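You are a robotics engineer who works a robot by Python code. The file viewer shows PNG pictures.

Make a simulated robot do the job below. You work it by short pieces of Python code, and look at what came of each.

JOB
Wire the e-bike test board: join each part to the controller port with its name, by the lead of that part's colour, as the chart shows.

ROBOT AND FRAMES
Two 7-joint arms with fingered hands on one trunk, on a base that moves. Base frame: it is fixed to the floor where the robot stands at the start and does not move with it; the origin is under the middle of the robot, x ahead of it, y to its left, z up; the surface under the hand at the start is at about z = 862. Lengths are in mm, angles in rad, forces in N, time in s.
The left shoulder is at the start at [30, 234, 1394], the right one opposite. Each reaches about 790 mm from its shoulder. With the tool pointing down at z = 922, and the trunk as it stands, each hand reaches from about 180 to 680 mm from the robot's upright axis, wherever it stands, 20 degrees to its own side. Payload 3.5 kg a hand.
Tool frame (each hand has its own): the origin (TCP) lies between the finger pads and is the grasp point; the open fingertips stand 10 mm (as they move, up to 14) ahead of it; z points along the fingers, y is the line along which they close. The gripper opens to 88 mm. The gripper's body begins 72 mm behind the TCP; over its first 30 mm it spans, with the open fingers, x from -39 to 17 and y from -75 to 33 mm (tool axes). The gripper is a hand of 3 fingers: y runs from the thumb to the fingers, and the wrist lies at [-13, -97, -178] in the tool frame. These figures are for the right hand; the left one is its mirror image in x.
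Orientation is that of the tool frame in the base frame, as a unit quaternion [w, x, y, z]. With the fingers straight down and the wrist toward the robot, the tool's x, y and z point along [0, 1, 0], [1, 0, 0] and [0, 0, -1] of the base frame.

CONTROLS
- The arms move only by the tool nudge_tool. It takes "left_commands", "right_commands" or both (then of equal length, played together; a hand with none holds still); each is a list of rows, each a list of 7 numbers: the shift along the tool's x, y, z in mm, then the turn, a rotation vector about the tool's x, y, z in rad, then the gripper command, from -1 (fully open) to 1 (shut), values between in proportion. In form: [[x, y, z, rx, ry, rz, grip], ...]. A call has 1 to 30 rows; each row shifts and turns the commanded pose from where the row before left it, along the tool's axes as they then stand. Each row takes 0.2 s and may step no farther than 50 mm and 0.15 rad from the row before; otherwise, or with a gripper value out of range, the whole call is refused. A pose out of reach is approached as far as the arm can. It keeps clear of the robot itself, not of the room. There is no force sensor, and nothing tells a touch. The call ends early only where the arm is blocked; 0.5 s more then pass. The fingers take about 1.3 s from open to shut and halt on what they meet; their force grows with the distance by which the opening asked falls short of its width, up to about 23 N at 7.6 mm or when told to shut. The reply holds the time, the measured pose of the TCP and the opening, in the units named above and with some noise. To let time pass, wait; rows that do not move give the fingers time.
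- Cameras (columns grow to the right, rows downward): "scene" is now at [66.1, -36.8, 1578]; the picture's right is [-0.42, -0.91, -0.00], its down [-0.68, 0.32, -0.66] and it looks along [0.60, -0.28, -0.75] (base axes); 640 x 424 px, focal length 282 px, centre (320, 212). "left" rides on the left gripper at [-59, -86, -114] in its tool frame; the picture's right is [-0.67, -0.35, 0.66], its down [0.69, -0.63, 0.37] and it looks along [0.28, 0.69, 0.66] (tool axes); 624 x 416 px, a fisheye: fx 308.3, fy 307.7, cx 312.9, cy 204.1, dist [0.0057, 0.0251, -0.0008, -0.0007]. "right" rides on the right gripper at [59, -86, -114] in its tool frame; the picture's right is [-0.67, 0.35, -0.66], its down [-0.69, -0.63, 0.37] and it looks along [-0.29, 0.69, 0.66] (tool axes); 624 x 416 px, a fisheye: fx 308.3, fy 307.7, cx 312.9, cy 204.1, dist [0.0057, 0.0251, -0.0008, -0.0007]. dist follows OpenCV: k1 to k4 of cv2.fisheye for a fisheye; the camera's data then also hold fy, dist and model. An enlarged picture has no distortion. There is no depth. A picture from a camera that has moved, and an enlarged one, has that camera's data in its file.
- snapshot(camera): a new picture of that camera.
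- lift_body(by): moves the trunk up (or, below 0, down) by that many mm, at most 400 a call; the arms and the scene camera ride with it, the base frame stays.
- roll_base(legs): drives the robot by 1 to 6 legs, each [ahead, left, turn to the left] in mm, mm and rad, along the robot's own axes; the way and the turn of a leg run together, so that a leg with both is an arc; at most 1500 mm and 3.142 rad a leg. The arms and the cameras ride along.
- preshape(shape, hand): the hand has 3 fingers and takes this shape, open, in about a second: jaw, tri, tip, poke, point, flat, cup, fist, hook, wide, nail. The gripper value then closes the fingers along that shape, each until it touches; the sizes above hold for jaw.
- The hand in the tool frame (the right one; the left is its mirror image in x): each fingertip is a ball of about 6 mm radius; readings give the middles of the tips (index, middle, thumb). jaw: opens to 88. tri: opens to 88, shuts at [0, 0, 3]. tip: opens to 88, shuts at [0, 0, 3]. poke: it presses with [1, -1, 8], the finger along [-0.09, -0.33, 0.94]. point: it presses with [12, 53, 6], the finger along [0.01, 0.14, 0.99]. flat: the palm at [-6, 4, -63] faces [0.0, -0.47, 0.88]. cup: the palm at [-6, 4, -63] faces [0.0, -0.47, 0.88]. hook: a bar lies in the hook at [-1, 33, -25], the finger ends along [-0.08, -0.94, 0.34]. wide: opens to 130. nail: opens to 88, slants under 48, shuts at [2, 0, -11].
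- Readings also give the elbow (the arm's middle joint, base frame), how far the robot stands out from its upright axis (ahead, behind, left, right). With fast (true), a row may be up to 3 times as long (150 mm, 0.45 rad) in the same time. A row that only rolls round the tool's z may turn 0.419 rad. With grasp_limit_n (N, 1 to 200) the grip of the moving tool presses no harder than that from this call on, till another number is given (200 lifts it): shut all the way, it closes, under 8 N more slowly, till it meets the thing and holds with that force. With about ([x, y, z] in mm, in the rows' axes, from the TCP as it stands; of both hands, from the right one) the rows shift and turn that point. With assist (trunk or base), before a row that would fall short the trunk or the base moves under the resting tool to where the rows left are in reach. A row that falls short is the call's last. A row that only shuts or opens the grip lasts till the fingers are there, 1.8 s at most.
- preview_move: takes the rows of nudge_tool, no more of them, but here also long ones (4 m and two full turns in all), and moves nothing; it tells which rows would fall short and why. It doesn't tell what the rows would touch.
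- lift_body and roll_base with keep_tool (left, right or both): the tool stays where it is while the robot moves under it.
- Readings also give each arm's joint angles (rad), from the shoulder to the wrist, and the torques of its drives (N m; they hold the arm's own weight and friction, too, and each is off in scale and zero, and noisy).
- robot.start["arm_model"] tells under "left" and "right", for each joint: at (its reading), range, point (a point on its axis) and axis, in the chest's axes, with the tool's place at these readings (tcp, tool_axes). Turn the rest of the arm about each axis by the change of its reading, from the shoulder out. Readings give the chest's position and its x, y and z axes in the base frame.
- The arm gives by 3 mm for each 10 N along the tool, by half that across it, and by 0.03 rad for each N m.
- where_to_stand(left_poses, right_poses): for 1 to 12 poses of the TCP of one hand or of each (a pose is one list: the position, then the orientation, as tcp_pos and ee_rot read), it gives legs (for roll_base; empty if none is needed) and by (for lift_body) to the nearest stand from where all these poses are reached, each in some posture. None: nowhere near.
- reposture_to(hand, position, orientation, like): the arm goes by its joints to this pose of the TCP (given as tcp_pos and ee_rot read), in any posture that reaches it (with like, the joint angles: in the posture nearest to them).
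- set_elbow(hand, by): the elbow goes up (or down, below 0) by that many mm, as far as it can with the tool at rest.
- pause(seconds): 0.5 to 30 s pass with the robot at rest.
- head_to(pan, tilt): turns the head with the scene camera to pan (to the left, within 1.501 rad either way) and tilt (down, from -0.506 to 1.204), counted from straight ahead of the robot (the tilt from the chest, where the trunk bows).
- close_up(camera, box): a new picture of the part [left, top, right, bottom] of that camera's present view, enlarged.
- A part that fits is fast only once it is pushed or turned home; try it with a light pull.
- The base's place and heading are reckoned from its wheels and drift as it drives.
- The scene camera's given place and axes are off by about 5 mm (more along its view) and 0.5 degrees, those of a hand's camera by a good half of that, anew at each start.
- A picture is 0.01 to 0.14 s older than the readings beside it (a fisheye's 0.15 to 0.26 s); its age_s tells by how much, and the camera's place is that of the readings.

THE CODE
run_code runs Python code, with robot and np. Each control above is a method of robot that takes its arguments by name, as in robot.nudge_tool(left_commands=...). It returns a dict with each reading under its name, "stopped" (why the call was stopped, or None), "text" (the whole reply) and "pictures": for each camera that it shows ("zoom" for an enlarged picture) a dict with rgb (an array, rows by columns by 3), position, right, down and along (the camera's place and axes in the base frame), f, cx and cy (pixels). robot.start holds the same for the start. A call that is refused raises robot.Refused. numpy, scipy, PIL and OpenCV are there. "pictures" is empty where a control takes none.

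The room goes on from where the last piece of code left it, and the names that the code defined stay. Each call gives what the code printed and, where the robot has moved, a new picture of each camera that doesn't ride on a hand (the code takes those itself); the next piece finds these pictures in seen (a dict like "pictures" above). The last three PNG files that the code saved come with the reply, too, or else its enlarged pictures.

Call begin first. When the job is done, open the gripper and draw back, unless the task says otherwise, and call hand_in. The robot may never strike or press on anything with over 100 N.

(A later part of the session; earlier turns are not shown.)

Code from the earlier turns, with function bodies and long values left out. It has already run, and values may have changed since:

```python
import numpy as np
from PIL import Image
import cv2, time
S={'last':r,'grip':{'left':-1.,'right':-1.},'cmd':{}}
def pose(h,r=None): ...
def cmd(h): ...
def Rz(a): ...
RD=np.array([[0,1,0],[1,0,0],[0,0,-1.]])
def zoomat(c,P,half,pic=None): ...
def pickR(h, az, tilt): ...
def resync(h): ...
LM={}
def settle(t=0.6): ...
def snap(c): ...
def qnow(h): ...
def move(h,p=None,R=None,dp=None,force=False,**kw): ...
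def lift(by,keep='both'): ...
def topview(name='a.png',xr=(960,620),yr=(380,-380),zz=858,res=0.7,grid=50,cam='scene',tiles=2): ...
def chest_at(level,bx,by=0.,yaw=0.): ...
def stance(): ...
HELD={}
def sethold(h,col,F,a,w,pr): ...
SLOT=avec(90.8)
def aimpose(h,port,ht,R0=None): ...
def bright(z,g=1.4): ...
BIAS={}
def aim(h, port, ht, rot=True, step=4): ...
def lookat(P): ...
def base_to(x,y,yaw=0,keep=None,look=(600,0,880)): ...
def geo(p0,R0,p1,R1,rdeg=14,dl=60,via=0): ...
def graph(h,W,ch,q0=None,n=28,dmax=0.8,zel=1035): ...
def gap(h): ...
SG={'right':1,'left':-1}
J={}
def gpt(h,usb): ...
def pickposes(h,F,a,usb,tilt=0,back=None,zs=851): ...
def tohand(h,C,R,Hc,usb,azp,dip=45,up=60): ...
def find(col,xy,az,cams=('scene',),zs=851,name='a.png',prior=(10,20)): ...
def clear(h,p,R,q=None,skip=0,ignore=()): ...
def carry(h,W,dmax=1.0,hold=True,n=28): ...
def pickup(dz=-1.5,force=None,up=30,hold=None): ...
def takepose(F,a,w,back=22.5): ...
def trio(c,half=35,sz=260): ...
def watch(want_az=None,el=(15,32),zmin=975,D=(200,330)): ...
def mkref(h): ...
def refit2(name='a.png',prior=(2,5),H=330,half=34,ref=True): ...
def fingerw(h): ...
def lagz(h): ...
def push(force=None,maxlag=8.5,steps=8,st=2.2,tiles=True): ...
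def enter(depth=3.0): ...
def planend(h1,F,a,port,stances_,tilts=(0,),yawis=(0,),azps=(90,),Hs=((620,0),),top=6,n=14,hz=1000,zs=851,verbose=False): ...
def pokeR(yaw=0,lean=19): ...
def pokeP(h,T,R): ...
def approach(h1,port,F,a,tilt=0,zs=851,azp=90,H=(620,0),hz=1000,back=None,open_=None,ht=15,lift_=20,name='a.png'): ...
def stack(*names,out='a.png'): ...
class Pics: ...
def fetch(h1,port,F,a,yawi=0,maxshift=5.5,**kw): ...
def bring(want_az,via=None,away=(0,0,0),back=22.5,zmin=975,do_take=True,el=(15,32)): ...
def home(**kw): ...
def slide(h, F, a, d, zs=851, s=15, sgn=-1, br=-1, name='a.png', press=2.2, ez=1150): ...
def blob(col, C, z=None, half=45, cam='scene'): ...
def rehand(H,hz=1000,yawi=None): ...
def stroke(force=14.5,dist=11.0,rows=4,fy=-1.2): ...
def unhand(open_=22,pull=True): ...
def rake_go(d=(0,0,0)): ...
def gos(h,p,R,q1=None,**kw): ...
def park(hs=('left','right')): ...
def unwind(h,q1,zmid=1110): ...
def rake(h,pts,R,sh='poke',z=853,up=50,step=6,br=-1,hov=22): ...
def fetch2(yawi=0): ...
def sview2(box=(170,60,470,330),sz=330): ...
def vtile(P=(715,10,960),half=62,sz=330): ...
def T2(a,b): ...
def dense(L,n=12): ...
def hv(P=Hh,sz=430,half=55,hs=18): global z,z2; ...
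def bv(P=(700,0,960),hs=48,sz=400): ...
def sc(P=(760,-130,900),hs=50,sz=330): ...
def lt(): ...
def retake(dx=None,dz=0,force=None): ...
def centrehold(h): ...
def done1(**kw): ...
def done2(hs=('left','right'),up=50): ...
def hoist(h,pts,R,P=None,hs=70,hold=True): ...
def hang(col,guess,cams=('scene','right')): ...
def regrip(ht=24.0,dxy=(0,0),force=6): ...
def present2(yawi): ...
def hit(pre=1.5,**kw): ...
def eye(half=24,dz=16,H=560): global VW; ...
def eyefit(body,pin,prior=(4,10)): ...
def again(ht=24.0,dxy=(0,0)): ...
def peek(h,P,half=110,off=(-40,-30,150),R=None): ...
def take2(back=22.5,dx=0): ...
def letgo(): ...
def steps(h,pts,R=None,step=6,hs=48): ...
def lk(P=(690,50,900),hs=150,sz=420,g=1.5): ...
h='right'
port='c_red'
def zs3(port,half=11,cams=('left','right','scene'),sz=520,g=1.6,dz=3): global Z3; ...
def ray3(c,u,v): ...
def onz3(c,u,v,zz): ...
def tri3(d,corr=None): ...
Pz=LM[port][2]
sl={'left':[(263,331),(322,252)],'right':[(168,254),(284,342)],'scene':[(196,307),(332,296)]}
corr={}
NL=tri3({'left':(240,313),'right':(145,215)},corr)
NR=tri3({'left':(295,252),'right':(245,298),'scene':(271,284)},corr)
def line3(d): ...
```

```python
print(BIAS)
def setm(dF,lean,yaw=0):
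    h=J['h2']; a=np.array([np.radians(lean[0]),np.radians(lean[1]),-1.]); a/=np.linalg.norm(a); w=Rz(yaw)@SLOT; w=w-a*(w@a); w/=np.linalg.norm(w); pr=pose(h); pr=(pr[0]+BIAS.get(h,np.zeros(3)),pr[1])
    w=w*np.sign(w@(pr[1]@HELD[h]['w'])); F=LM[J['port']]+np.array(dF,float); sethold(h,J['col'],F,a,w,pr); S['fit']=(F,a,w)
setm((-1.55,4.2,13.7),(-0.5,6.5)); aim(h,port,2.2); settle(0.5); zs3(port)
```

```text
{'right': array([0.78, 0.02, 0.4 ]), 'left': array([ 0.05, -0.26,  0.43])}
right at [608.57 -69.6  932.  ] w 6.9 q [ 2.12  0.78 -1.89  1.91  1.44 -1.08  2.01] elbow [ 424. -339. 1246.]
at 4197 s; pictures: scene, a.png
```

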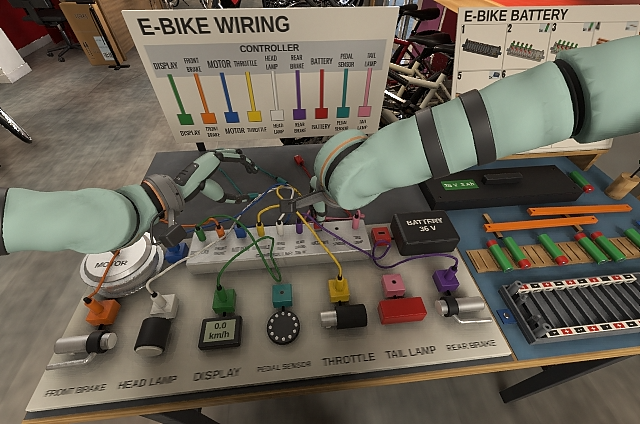

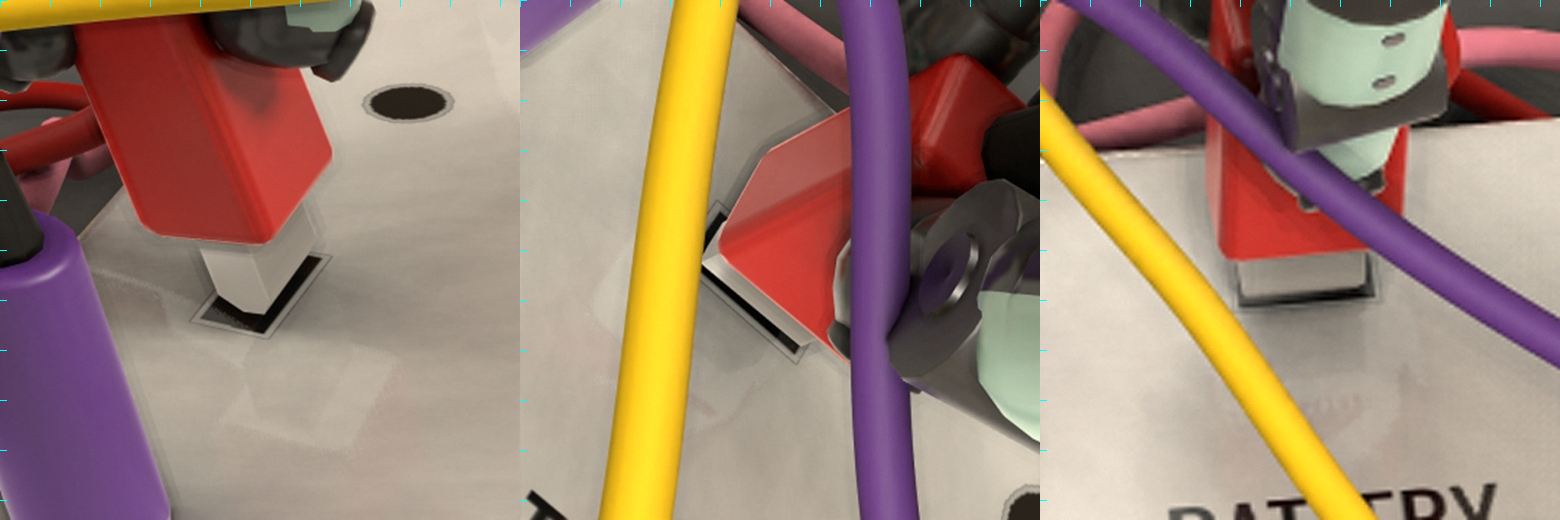

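```python
def usbm(sl,NL,NR,BL=None,BR=None):
    Pz=LM[J['port']][2]; corr={}; P0=LM[J['port']]
    for c,v in sl.items():
        q=np.array([onz3(c,*u,Pz) for u in v]); corr[c]=(P0+[-2.6,0,0])-q.mean(0)
    a_,b_=tri3(NL,corr)-P0,tri3(NR,corr)-P0; print('shell',a_.round(1),b_.round(1),'centre',((a_+b_)/2+[2.25,0,0]).round(1))
    if BL: c_,d_=tri3(BL,corr)-P0,tri3(BR,corr)-P0; print('body',c_.round(1),d_.round(1))
usbm({'left':[(264,334),(324,256)],'right':[(183,276),(277,356)],'scene':[(199,304),(333,296)]},{'left':(262,313),'right':(182,262),'scene':(203,291)},{'left':(317,252),'right':(290,345),'scene':(322,287)},{'left':(268,244),'right':(200,247),'scene':(183,259)},{'left':(333,157),'right':(335,368)})
```

```text
shell [-2.9  6.6  2.2] [-2.3 -5.6  1.4] centre [-0.3  0.5  1.8]
body [-6.7  8.7 12.2] [-6.7 -6.1 12.8]
at 4197 s; pictures: none, as the robot has not moved
```

```python
move(h,dp=[0.4,-0.3,-1.2],step=2,quiet=True); settle(0.5); move(h,dp=[0,0,-3.2],step=2,quiet=True); settle(0.5); print('lag',lagz(h),pose(h)[0]-LM[port]); zs3(port,sz=400)
```

```text
lag 1.3715037609539422 [ 1.8  -1.96 30.9 ]
at 4199 s; pictures: scene, a.png
```

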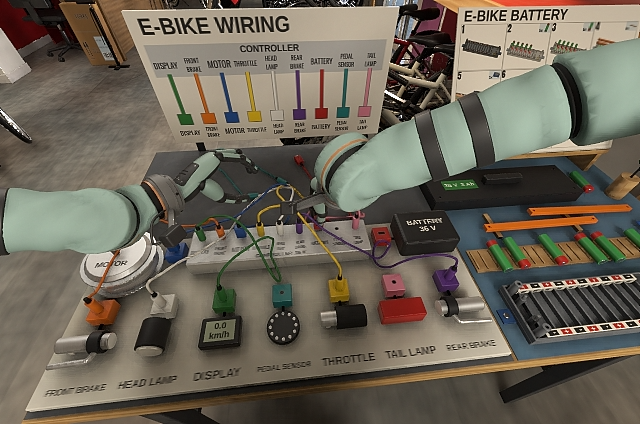

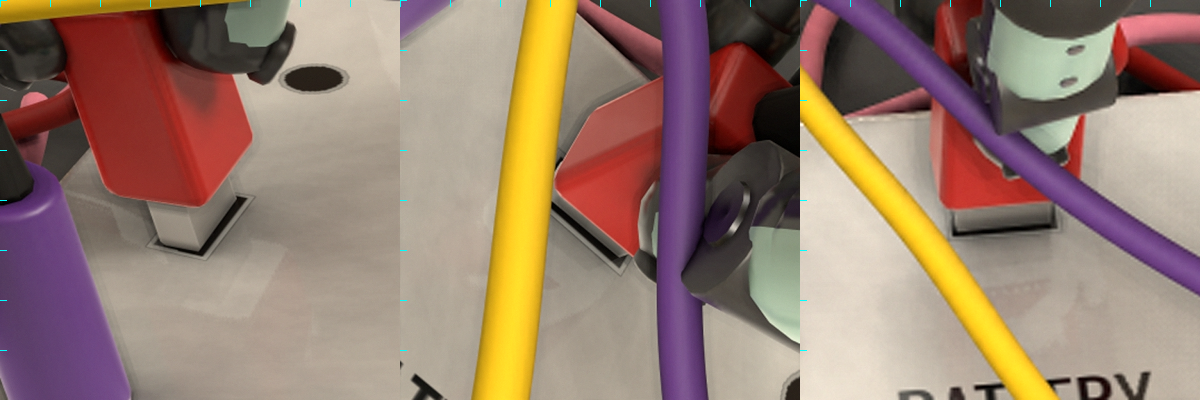

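```python
move(h,dp=[-0.5,0,-1.5],step=2,quiet=True); settle(0.5); print('lag',lagz(h)); push(force=11,steps=9,maxlag=7.5); zs3(port,sz=400)
```

```text
lag 2.6715037609538967
height/lag 30.0/4.2 29.1/5.5 27.4/6.0 23.5/4.3 22.6/5.6 21.7/6.9 19.0/6.4 17.9/7.5 15.6/7.4 snap False [[8.2, 8.1, 2.8], [-7.5, 9.3, 3.4], [0.8, -9.3, 2.0]]
at 4210 s; pictures: scene, b.png, a.png
```

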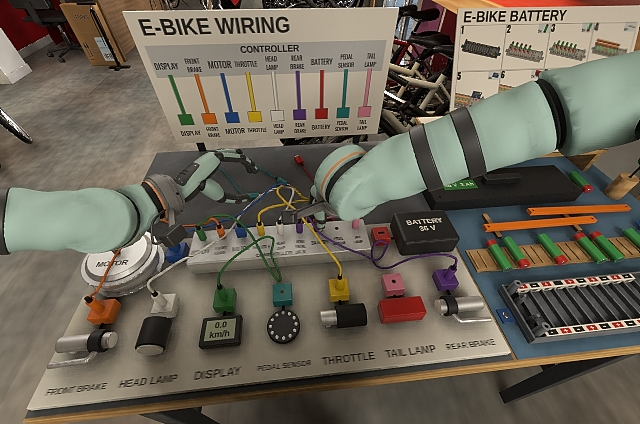

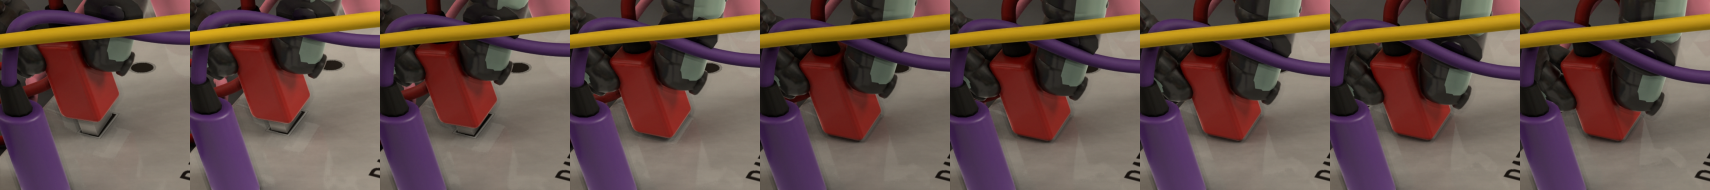

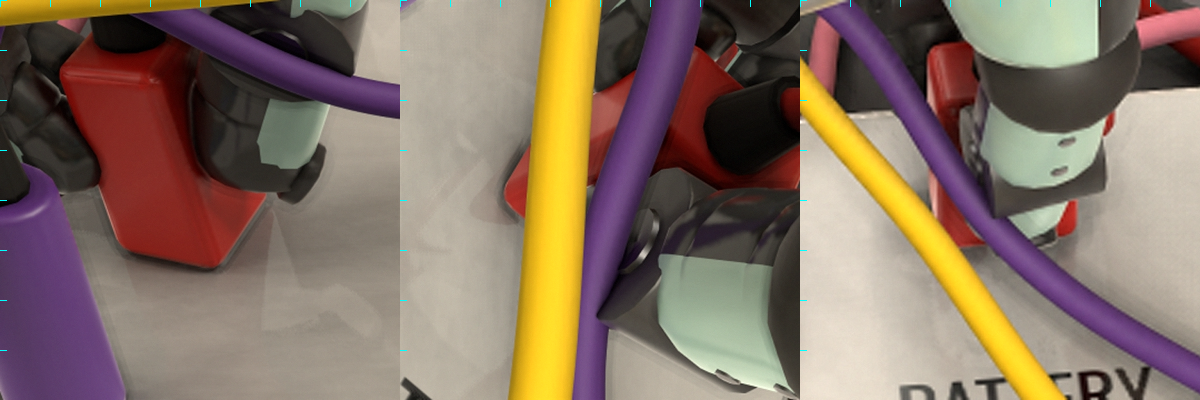

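```python
done1()
```

```text
pull lag -1.3
front over the socket -0.5, off [ 0.4 -0.8] lean [ 0.9 -1.8]
d -0.47347706165510317
at 4218 s; pictures: scene, a.png
```

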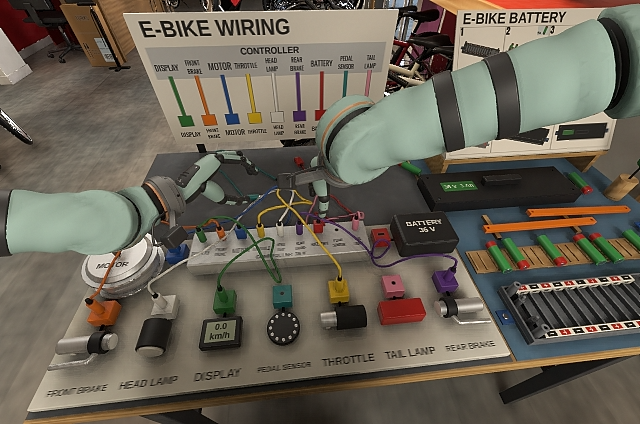

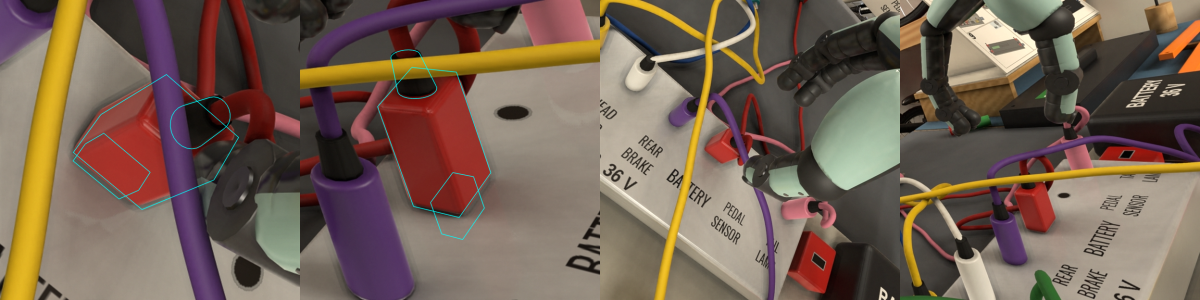

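```python
done2(); lookat((720,-40,860)); topview('a.png',(980,460),(240,-320),res=0.55)
```

```text
14 ['c_blue', 'c_green', 'c_orange', 'c_pink', 'c_purple', 'c_red', 'c_white', 'c_yellow', 'p_blue', 'p_green', 'p_orange', 'p_purple', 'p_white', 'p_yellow']
at 4231 s; pictures: scene, a.png
```

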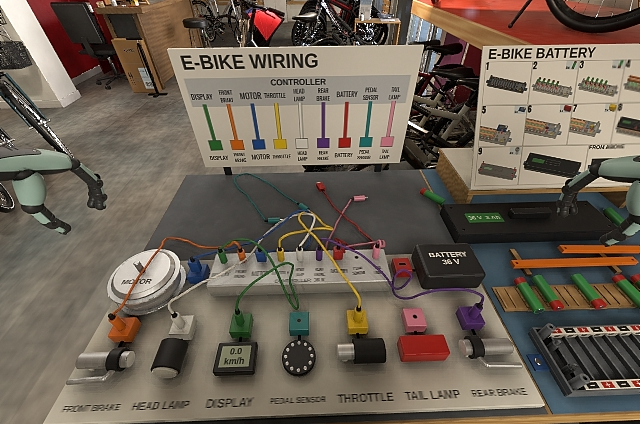

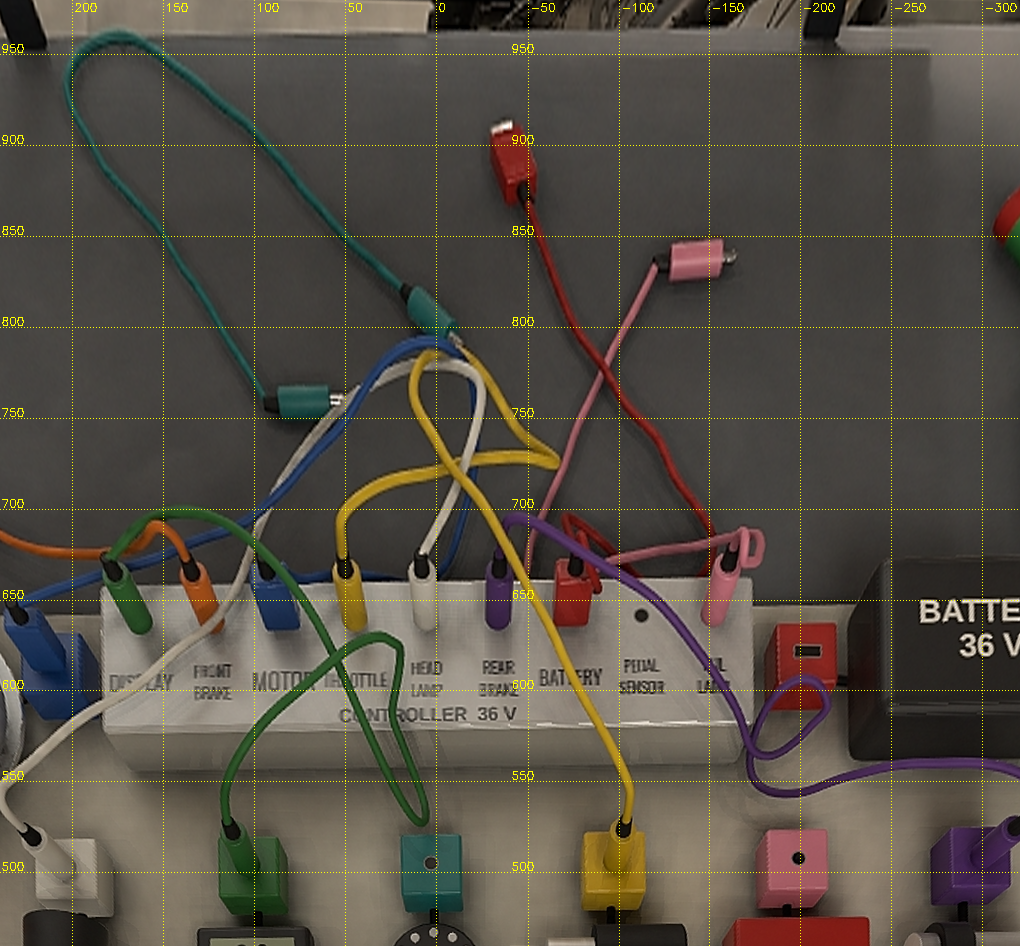

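```python
F,a,w=find('red',(889,-42),15,prior=(8,20))
planend('left',F,a,'p_red',[(90,-20,-25,-290),(90,-80,-25,-290),(90,-60,-35,-290),(90,-100,-15,-290),(90,-140,-10,-290)],tilts=(15,30),yawis=(0,),azps=(105,),Hs=((680,-100),(690,-140)),hz=1030,top=6)
print('near'); planend('left',np.array([730,-100,856.2]),np.array([0,1.,0]),'p_red',[(87,-60,0,-255),(87,-120,0,-255),(87,-160,0,-255),(87,-100,-10,-255),(60,-120,0,-255)],tilts=(0,),yawis=(0,),azps=(90,105),Hs=((670,-120),(670,-170)),hz=1030,top=6)
```

```text
red front [904.57 -37.55 856.21] az 18.8 el 0.1 w [-0.32  0.95 -0.  ]
6 bad 
3.7 (90, -20, -25, -290) tilt 30 azp 105 (680, -100) yawi 0 2.2 1.6 [ 1.2  1.7 -0.5 -0.3] [ 1.5 -0.6  1.7] [ 0.9 -1.9 -1.2 -1.6] [ 1.7 -2.   0.6 -1.8]
3.8 (90, -100, -15, -290) tilt 30 azp 105 (690, -140) yawi 0 2.3 1.5 [ 1.   2.  -0.6 -0.7] [ 2.  -0.3  1.2] [ 1.2 -2.2 -0.9 -1.7] [ 1.8 -2.3  1.1 -1.8]
4.5 (90, -80, -25, -290) tilt 30 azp 105 (680, -100) yawi 0 2.2 2.2 [ 1.2  1.8 -0.5 -0.4] [ 1.8 -0.6  1.4] [ 0.9 -1.9 -1.1 -1.6] [ 1.7 -2.1  0.9 -1.9]
4.6 (90, -20, -25, -290) tilt 15 azp 105 (680, -100) yawi 0 3.0 1.6 [ 0.8  2.4 -0.8 -0.7] [ 1.5 -0.6  1.7] [ 0.9 -1.9 -1.2 -1.6] [ 1.7 -2.   0.6 -1.8]
4.6 (90, -20, -25, -290) tilt 30 azp 105 (690, -140) yawi 0 2.2 2.4 [ 1.2  1.7 -0.5 -0.3] [ 1.5 -0.6  1.8] [ 0.7 -1.9 -1.4 -1.4] [ 1.7 -2.   0.6 -1.8]
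4.7 (90, -80, -25, -290) tilt 30 azp 105 (690, -140) yawi 0 2.2 2.5 [ 1.2  1.8 -0.5 -0.4] [ 1.7 -0.6  1.6] [ 0.8 -1.9 -1.2 -1.5] [ 1.7 -2.1  0.9 -1.9]
near
0 bad 
2.8 (87, -60, 0, -255) tilt 0 azp 105 (670, -170) yawi 0 0.6 2.2 [ 1.   1.4 -1.2  1.7] [ 1.6 -0.8  1.5] [1.5 0.3 0.9 0.9] [ 2.1  1.3 -1.2  2.1]
2.8 (87, -120, 0, -255) tilt 0 azp 105 (670, -120) yawi 0 0.8 2.0 [ 1.2  1.4 -1.2  1.7] [ 1.8 -0.8  1.2] [1.6 0.3 0.5 1.1] [ 2.   1.4 -1.5  2.1]
2.8 (87, -160, 0, -255) tilt 0 azp 105 (670, -170) yawi 0 0.6 2.1 [ 1.3  1.3 -1.3  1.6] [ 1.8 -0.8  1.3] [1.6 0.3 0.6 1.1] [ 1.9  1.4 -1.5  2.2]
3.0 (87, -60, 0, -255) tilt 0 azp 90 (670, -170) yawi 0 0.7 2.3 [ 1.   1.4 -1.2  1.7] [ 1.2 -0.8  2.1] [ 1.2 -2.1 -1.4 -1.6] [ 2.1 -2.5  1.  -1.5]
3.0 (60, -120, 0, -255) tilt 0 azp 105 (670, -120) yawi 0 0.8 2.3 [ 1.   1.4 -1.1  1.5] [ 1.9 -0.8  1.1] [ 1.4 -2.2 -0.7 -1.9] [ 1.9 -2.4  1.2 -1.7]
3.1 (87, -120, 0, -255) tilt 0 azp 90 (670, -120) yawi 0 0.7 2.4 [ 1.2  1.4 -1.2  1.7] [ 1.3 -0.6  2. ] [1.2 0.2 1.1 0.9] [ 2.   1.3 -1.3  2.2]
at 4231 s; pictures: a.png
```

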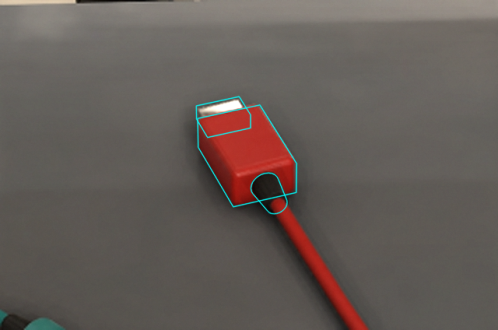

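```python
for tilt in (0,8):
  C,R=pickposes('left',F,a,True,tilt,None,851); g=gpt('left',True)
  for st in [(95,-20,-25,-290),(95,-60,-35,-290),(95,-100,-35,-310),(95,-40,-45,-290),(95,-100,-45,-310),(95,-140,-25,-310),(95,-160,-35,-290)]:
    x,y,yw,lv=st; ch=chest_at(lv,x,y,yw); W=[(C-R@g,R)]+tohand('left',C,R,np.array([690,-120,1030.]),True,105*SG['left']); p1,c1=graph('left',W,ch,n=14,dmax=1.0)
    print(tilt,st,(round(c1,1),p1[0].round(1)) if p1 else c1)
```

```text
0 (95, -20, -25, -290) ('unreachable', 0)
0 (95, -60, -35, -290) (3.8, array([ 1.3,  1.3, -1.1,  0.8,  2.5, -1.2, -0.6]))
0 (95, -100, -35, -310) (4.5, array([ 1.2,  1.4, -0.9,  0.9,  2.4, -1.3, -0.6]))
0 (95, -40, -45, -290) (4.5, array([ 1. ,  1.5, -0.9,  1. ,  2.5, -1.1, -0.6]))
0 (95, -100, -45, -310) (8.6, array([ 0.6,  1.6, -0.4,  1. ,  2.5, -1.3, -0.6]))
0 (95, -140, -25, -310) (5.0, array([ 1.5,  1.1, -1.1,  0.6,  2.5, -1.4, -0.7]))
0 (95, -160, -35, -290) (4.8, array([ 1.1,  1.4, -0.9,  0.8,  2.5, -1.4, -0.7]))
8 (95, -20, -25, -290) (3.5, array([ 1.6,  0.9, -1.4,  0.7,  2.4, -1. , -0.6]))
8 (95, -60, -35, -290) (3.1, array([ 1.4,  1.4, -1.4,  1. ,  2.4, -0.9, -0.7]))
8 (95, -100, -35, -310) (3.3, array([ 1.4,  1.5, -1.4,  1.1,  2.5, -1. , -0.7]))
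8 (95, -40, -45, -290) (3.9, array([ 1.1,  1.6, -1.1,  1.2,  2.4, -0.9, -0.6]))
8 (95, -100, -45, -310) (7.1, array([ 0.6,  1.7, -0.6,  1.2,  2.5, -1. , -0.7]))
8 (95, -140, -25, -310) (3.5, array([ 1.5,  1.2, -1.4,  0.9,  2.5, -1.1, -0.8]))
8 (95, -160, -35, -290) (3.8, array([ 1. ,  1.5, -0.9,  1. ,  2.4, -1.1, -0.8]))
at 4231 s; pictures: none, as the robot has not moved
```

```python
base_to(91,-60,-35,look=(820,-40,860)); lift(-290-stance()[3]); lookat((830,-40,860))
F,a,w=find('red',(890,-42),19,prior=(5,10),name='b.png')
approach('left','p_red',F,a,tilt=5,azp=105,H=(690,-120),hz=1030)
```

```text
reloc shift [ 0.06 -0.45] deg -0.06 res [0.01 0.04 0.04]
stance [  90.8  -63.8  -35.4 -260. ]
lift None [-159.0, 296.0] False
red front [904.7  -37.26 856.24] az 18.7 el 0.2 w [-0.32  0.95  0.  ]
clear [('chart', 31), ('plug_c_green', 88), ('plug_c_orange', 94)] q [ 1.4  1.3 -1.3  0.9  2.5 -1.  -0.7]
red front [902.78 -36.41 856.27] az 20.3 el 0.1 w [-0.35  0.94 -0.  ]
shift [-1.9  0.9  0. ] score 271
at 4247 s; pictures: scene, b.png, a.png
```

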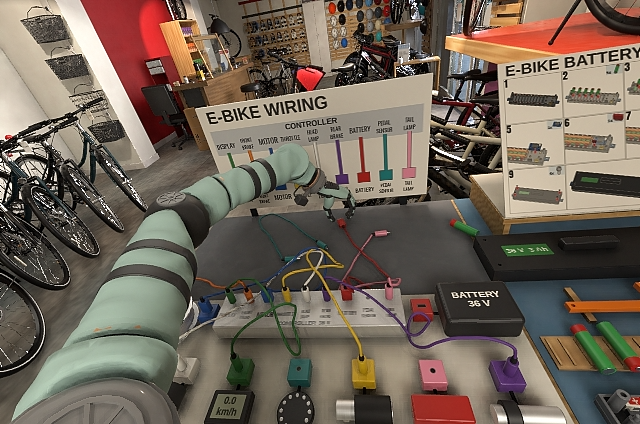

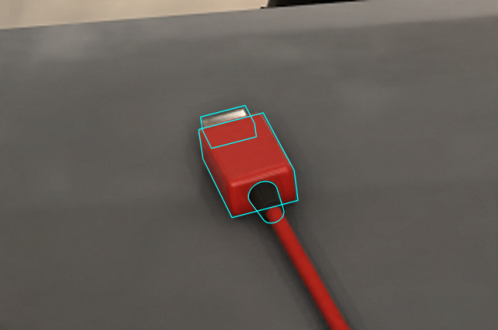

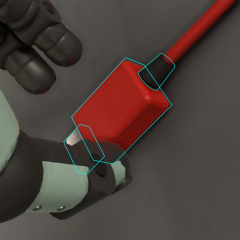

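```python
ok=pickup(); print(ok); h='left'
if ok:
    carry(h,geo(*cmd(h),np.array([860,-60,960.]),pickR(h,40,0),dl=40,rdeg=14)); carry(h,geo(*cmd(h),np.array([770,-120,1035.]),pickR(h,80,0),dl=40,rdeg=14)); settle(0.5)
    Image.fromarray(sc((740,-130,930),65,420)).save('b.png'); print(gap(h),qnow(h).round(1))
```

```text
tips z [856.  859.4 859.3] gap 24.9 [[-6.2, 11.0, 3.4], [8.6, 11.7, 3.3], [-0.5, -13.5, 2.0]]
True
24.3 [ 1.9  1.5 -1.3  1.8  1.8 -1.7  1.7]
at 4260 s; pictures: scene, a.png, b.png
```

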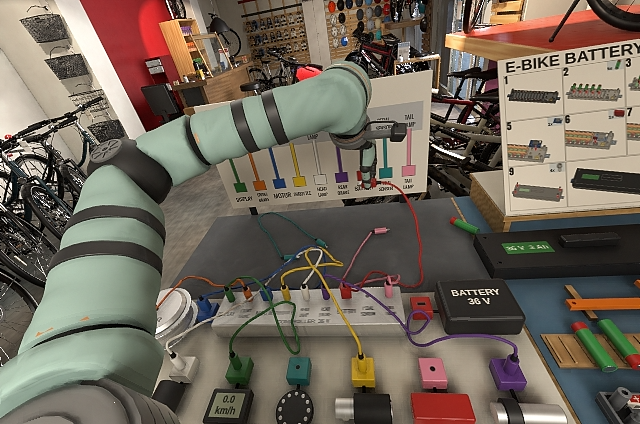

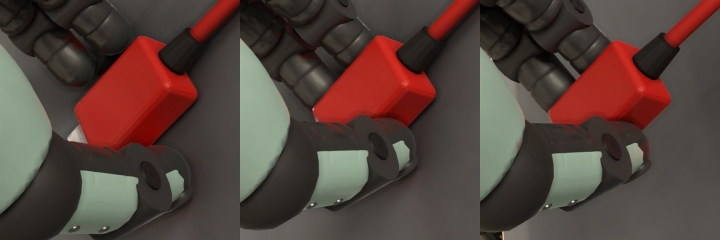

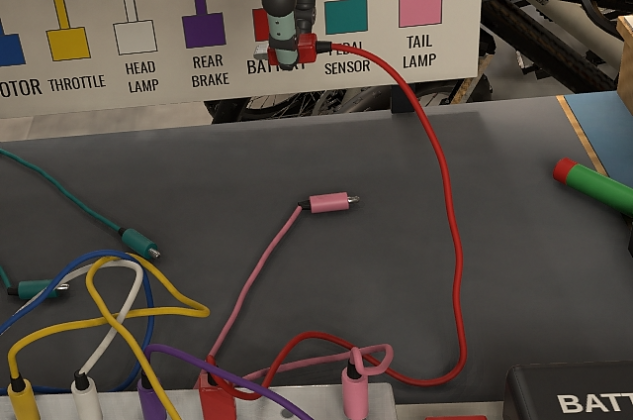

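```python
carry(h,geo(*cmd(h),np.array([715,-125,1035.]),pickR(h,90,0),dl=40)); lift(35,keep='left'); resync('left')
base_to(87,-120,0,keep='left',look=(680,-120,980)); resync('left'); resync('right'); J['Hc']=np.array([670,-130,1030.]); present2(0)
```

```text
lift None [-189.0, 265.0] False
reloc shift [-0.21  1.54] deg 0.14 res [0.03 0.08 0.02 0.03]
stance [  86.8 -112.6   -0.  -256. ]
held [12.8 -0.5  4.1] [ 1.   -0.05  0.03] | a [ 0.13  0.68 -0.72] tip-port [  64.3 -119.5  117.8] yaw 75.7 ties [None, None]
take posture [ 1.7  1.  -1.5  1.5  0.1  0.6  1.3] [('plug_c_pink', 98), ('plug_c_red', 118), ('ctrl', 128)]
h2 camera says [-0.3  0.6 -1.1] [ 0.03 -0.04 -0.03]
at 4289 s; pictures: scene, c.png
```

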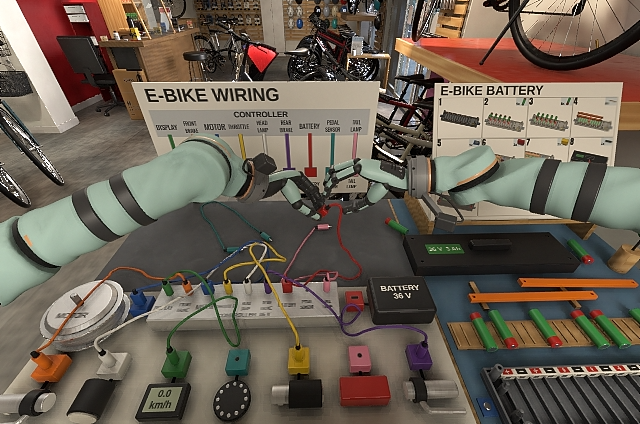

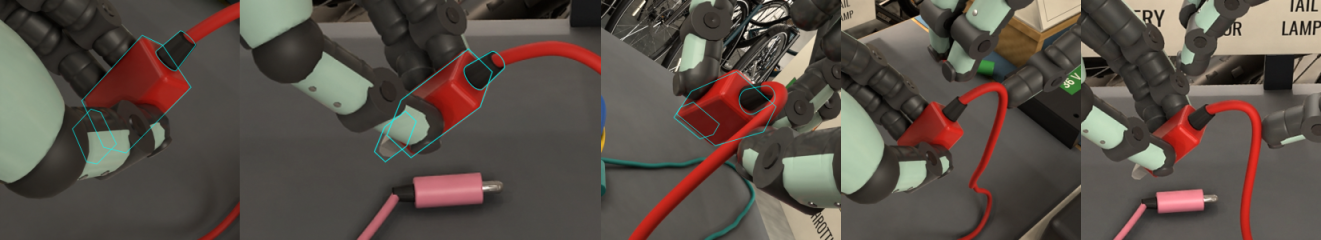

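```python
def sweep(s=18,d1=17,back=22.5,sz=260):
    h2=J['h2']; F,a,w=J['seen']; P2,R2=takepose(F,a,w,back); P2=P2-0.7*J['err2']; ex=R2[:,0]; T=[]
    move(h2,P2-a*38,R2,step=6,quiet=True,force=True); move(h2,P2-a*38+ex*s,step=6,quiet=True,force=True); settle(0.5)
    move(h2,P2-a*d1+ex*s,step=5,quiet=True,force=True); settle(0.5); T.append(trio(F-30*a,sz=sz))
    move(h2,P2-a*d1,step=4,quiet=True,force=True); settle(0.5); T.append(trio(F-30*a,sz=sz))
    Image.fromarray(np.vstack(T)).save('a.png')
sweep(22,18)
```

```text
at 4296 s; pictures: scene, a.png
```

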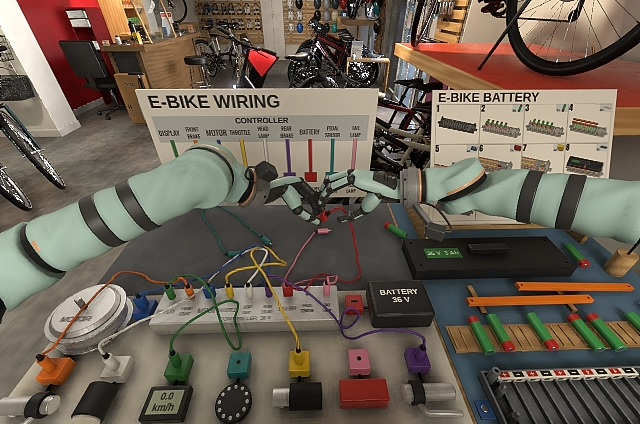

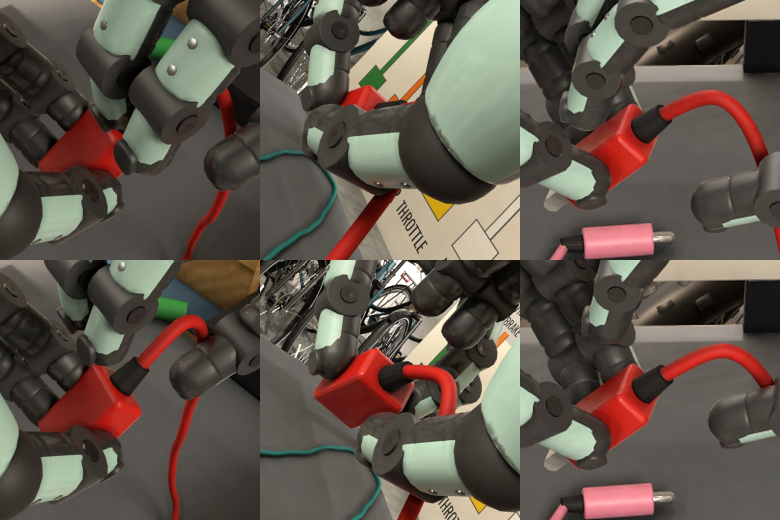

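```python
take2(dx=2); F,a,w=J['seen']; Image.fromarray(trio(F-18*a,sz=380)).save('a.png')
```

```text
[[6.6, 7.9, 3.3], [-8.1, 8.2, 4.1], [-0.7, -11.4, 3.1]] gap 19.5 w 3.8
centre [-0.9 -0.3  3.5]
at 4300 s; pictures: scene, b.png, a.png
```

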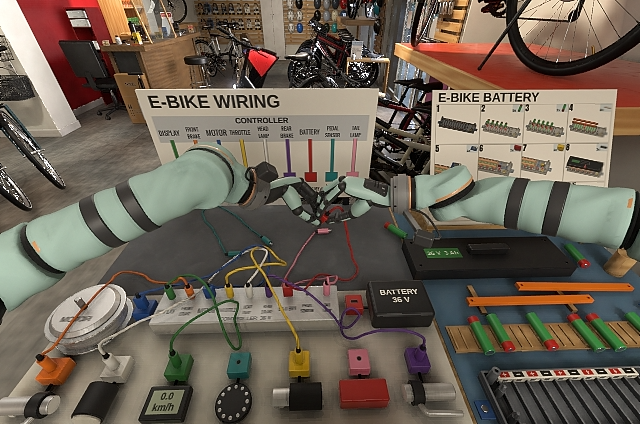

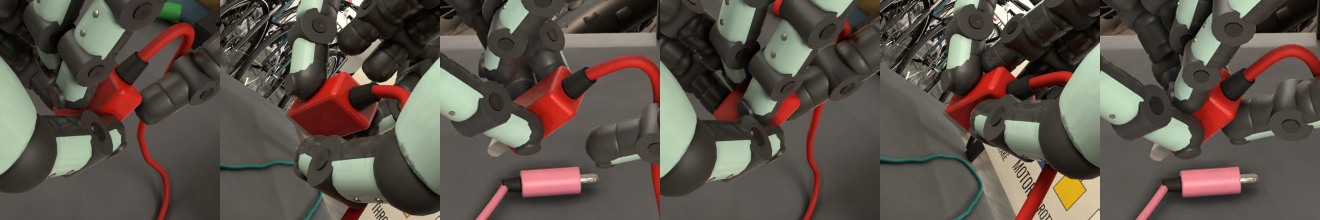

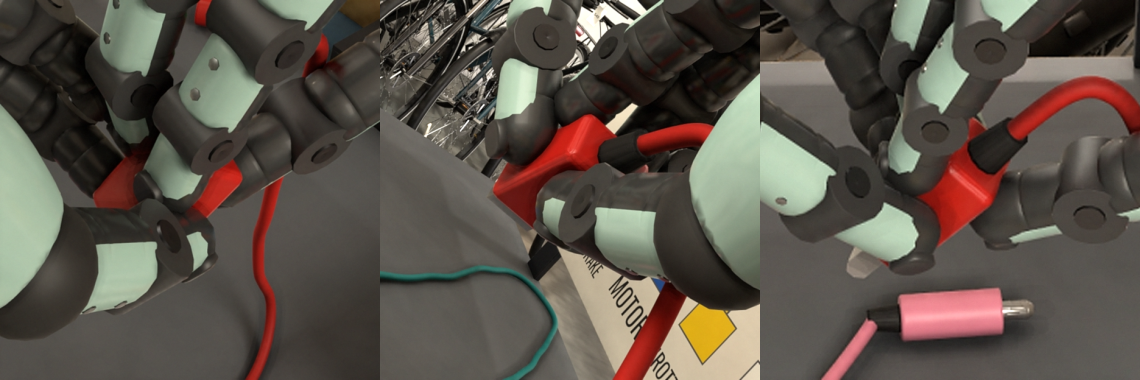

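```python
h='right'; port='p_red'; letgo(); print(gap(h)); fingerw(h); move('left',dp=[0,70,30],step=25,quiet=True)
P,R=aimpose(h,LM[port],14,RD); print(P,'clear',clear(h,P-[0,0,29],R,skip=25,ignore=(port,)))
carry(h,geo(*cmd(h),P+[25,0,70],R,rdeg=16)); J['ref']=None; mkref(h)
carry(h,geo(*cmd(h),P+[22,0,8],R,dl=25)); carry(h,geo(*cmd(h),P,R,dl=15)); settle(0.5)
watch(want_az=122,zmin=990,el=(25,40)); lookat(LM[port]); refit2(prior=(4,10),H=330); Image.fromarray(sc((607,-190,920),45,450)).save('b.png')
```

```text
held [-2.3 -1.2 25.2] [-0.04 -0.01  1.  ] | a [ 0.16  0.66 -0.74] tip-port [  64.  -119.   116.1] yaw 74.4 ties [None, None]
19.2
[ 601.6  -192.12  934.15] clear [('batt', 27), ('ctrl', 32), ('plug_c_pink', 32)]
observer left [679. -81. 998.] view from [-0.23  0.75  0.62] dist 243 50
held [-0.8 -2.8 23.4] [ 0.01 -0.08  1.  ] | lean [-3.6  2.8] tip-port [-2.4  1.9 14.5] yaw -0.3 ties [[-0.1, 0.0, -0.1], [-0.7, -0.7, 0.6]]
at 4327 s; pictures: scene, a.png, b.png
```

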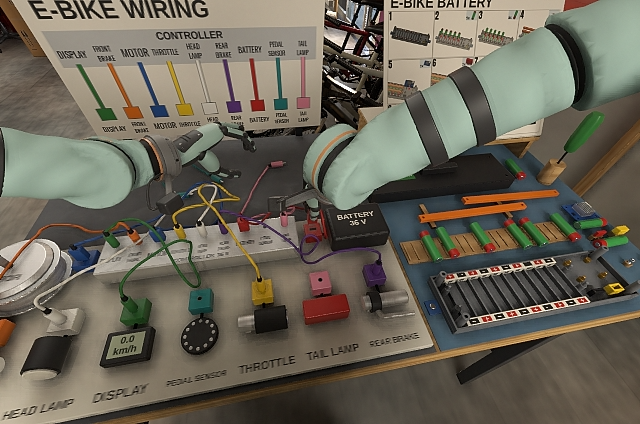

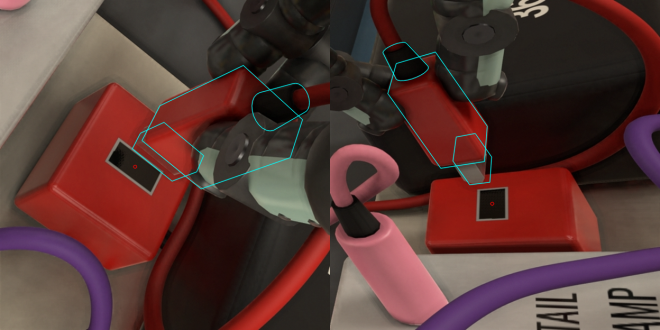

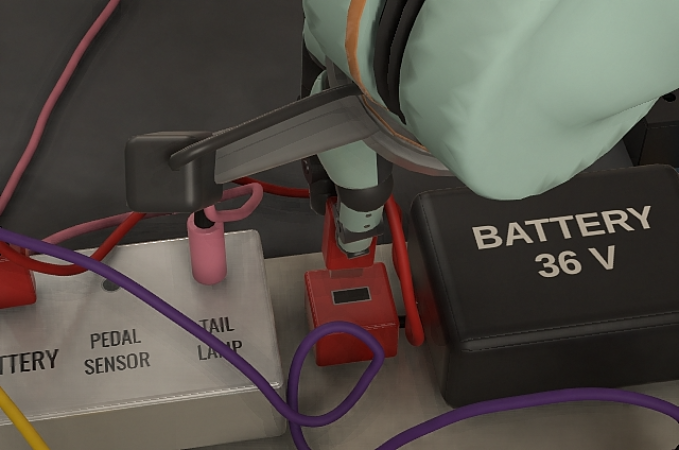

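```python
aim(h,port,4.5,rot=False); settle(0.5); zs3(port,half=15,dz=9,g=1.9)
```

```text
right at [ 605.6  -195.28  924.6 ] w 3.4 q [ 2.21  0.89 -2.01  2.07  1.38 -1.14  2.21] elbow [ 430. -444. 1256.]
at 4329 s; pictures: scene, a.png
```

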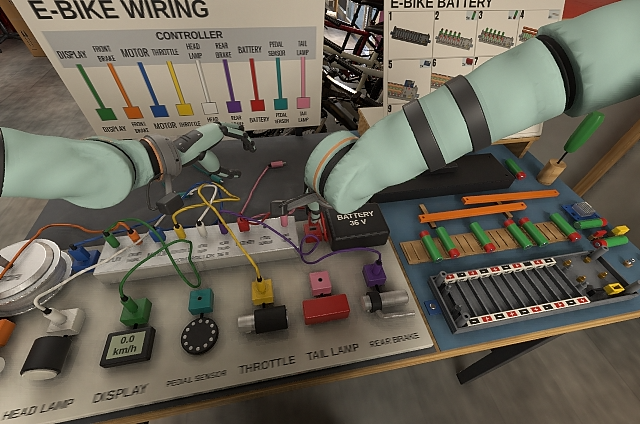

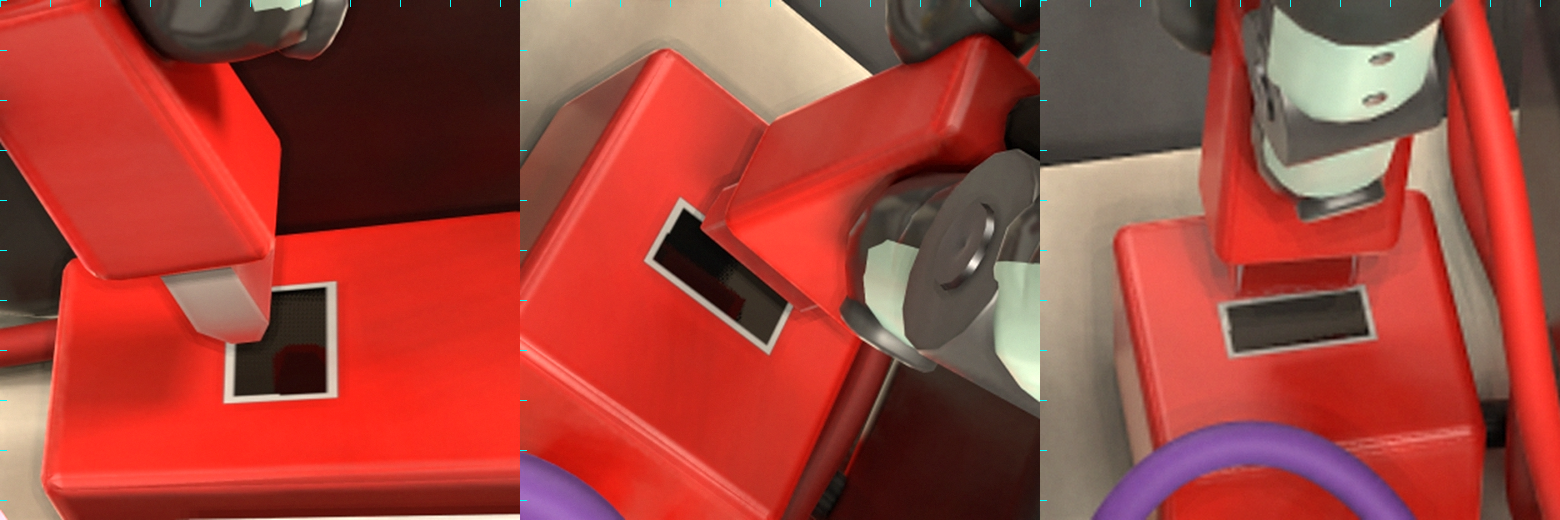

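```python
usbm({'left':[(328,393),(327,289)],'right':[(132,261),(249,344)],'scene':[(194,352),(331,335)]},{'left':(262,341),'right':(182,228),'scene':(199,291)},{'right':(281,310),'scene':(313,283),'left':(271,262)},{'left':(268,254),'right':(205,222),'scene':(180,264)},{'left':(281,147),'right':(325,328),'scene':(358,251)})
print('near-left edge',np.degrees(line3({'left':((268,254),(80,5)),'right':((205,222),(428,125))})))
print('far-left edge',np.degrees(line3({'left':((95,276),(0,140)),'right':((248,124),(450,36))})))
for c,(u,v) in {'left':((328,393),(327,289)),'right':((132,261),(249,344)),'scene':((194,352),(331,335))}.items():
    d=onz3(c,*u,LM[port][2])-onz3(c,*v,LM[port][2]); print(c,'slot dir',np.degrees(np.arctan2(-d[0],d[1])).round(1))
def hdir(c,u,v,z): d=onz3(c,*u,LM[J['port']][2]+z)-onz3(c,*v,LM[J['port']][2]+z); return np.degrees(np.arctan2(-d[0],d[1])).round(1)
print('body dir',hdir('left',(268,254),(281,147),13),hdir('right',(205,222),(325,328),13),hdir('scene',(180,264),(358,251),13))
```

```text
shell [-0.5  6.   5.8] [-0.4 -5.4  4.9] centre [1.8 0.3 5.3]
body [-4.8  8.4 16.4] [-4.2 -7.6 14.2]
near-left edge [ -5.76   4.51 -56.83]
far-left edge [ -4.     4.8  -56.95]
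left slot dir 0.9
right slot dir 2.3
scene slot dir 0.6
body dir -2.0 -3.3 -3.0
at 4329 s; pictures: none, as the robot has not moved
```

```python
setm((2.3,-0.4,14.3),(-4,4.7)); aim(h,port,2.0); settle(0.5); zs3(port,half=15,dz=9,g=1.9)
```

```text
right at [ 598.97 -192.25  920.6 ] w 3.4 q [ 2.24  0.82 -2.04  2.1   1.35 -1.25  2.32] elbow [ 434. -424. 1264.]
at 4330 s; pictures: scene, a.png
```

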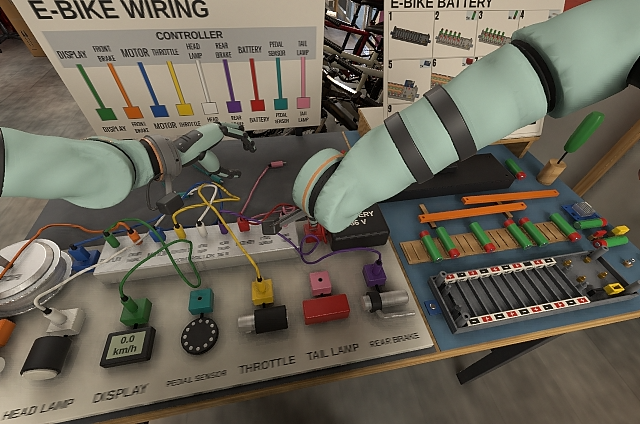

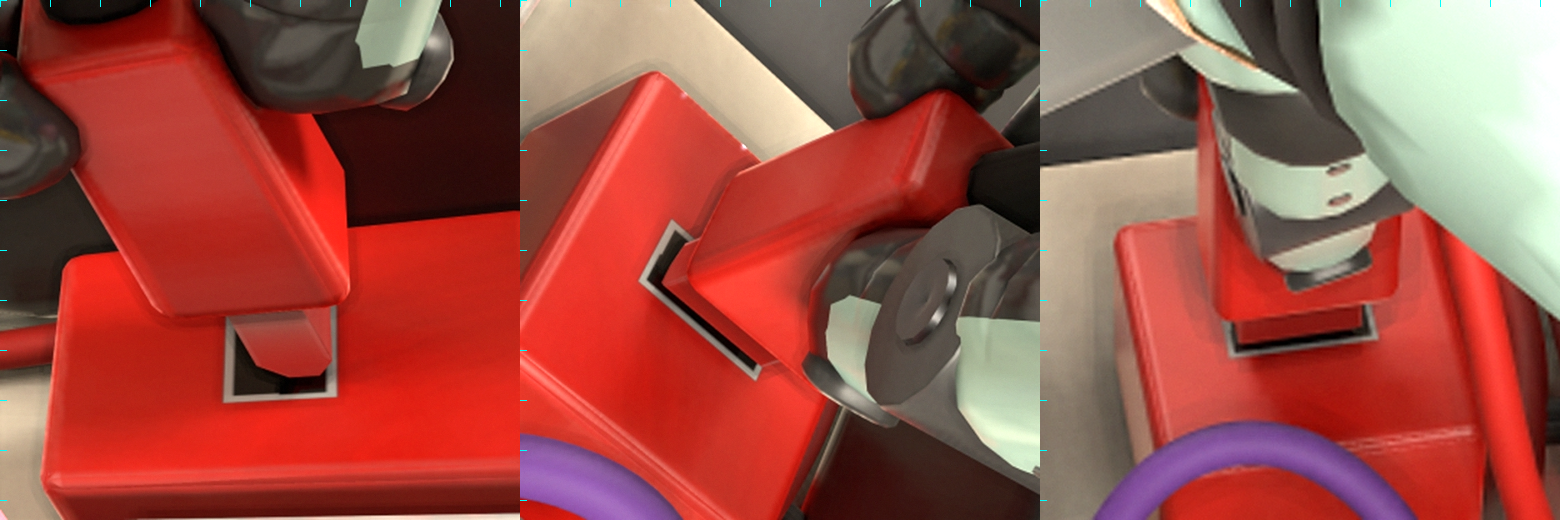

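```python
usbm({'left':[(328,393),(327,289)],'right':[(128,281),(233,369)],'scene':[(194,352),(331,335)]},{'left':(326,374),'right':(141,284),'scene':(204,342)},{'right':(243,368),'scene':(319,330)})
print('near-left edge',np.degrees(line3({'left':((338,303),(170,50)),'right':((168,277),(385,190))})),'far-left',np.degrees(line3({'left':((160,312),(25,85)),'right':((213,176),(415,95))})))
move(h,dp=[1.1,0.2,-0.8],step=2,quiet=True); settle(0.5); move(h,dp=[0,0,-3.2],step=2,quiet=True); settle(0.5); print('lag',lagz(h),pose(h)[0]-LM[port]); zs3(port,sz=400,half=13,dz=5)
```

```text
shell [-3.   5.8  1.5] [-4.5 -5.1  3.9] centre [-1.5  0.4  2.7]
near-left edge [ -1.93   1.04 -57.25] far-left [  0.69   0.85 -57.29]
lag 0.606796598243136 [ 0.17  1.17 31.75]
at 4332 s; pictures: scene, a.png
```

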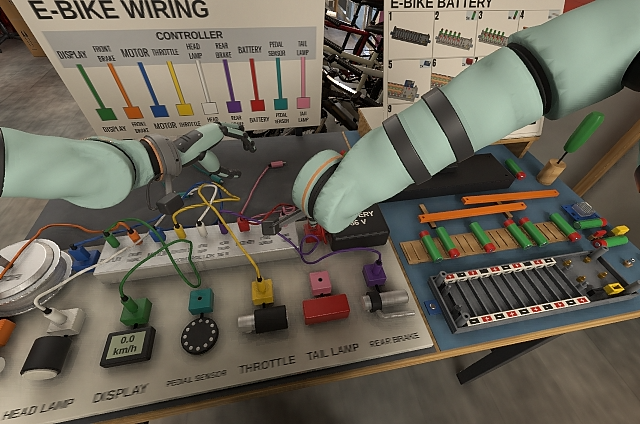

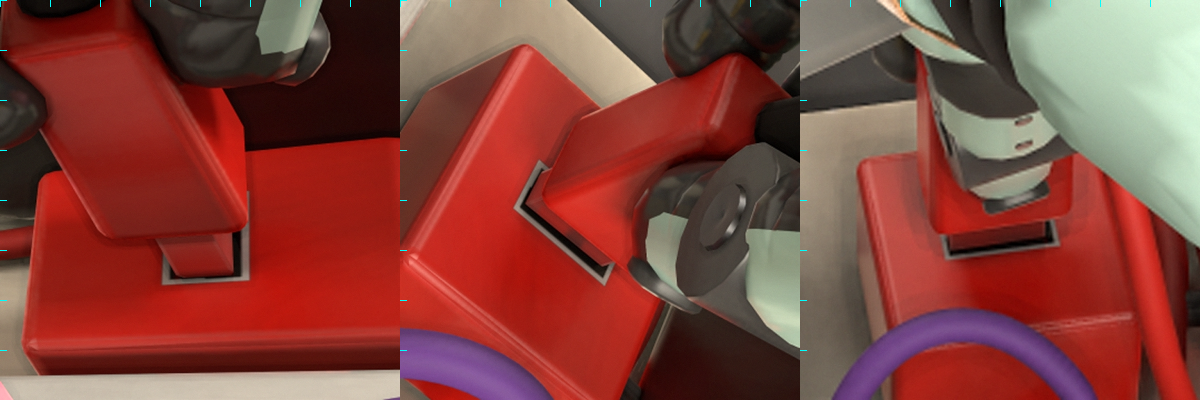

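```python
move(h,dp=[-0.2,-0.2,-1.5],step=2,quiet=True); settle(0.5); print('lag',lagz(h)); push(force=11,steps=8,maxlag=7.0); zs3(port,sz=400,half=13,dz=5)
```

```text
lag 0.9067965982430906
height/lag 29.9/2.5 28.2/3.0 26.4/3.4 25.7/4.9 24.4/5.8 22.8/6.4 19.9/5.7 18.2/6.2 snap False [[7.9, 5.8, 4.6], [-4.9, 6.7, 3.9], [-0.5, -12.0, 2.8]]
at 4342 s; pictures: scene, b.png, a.png
```

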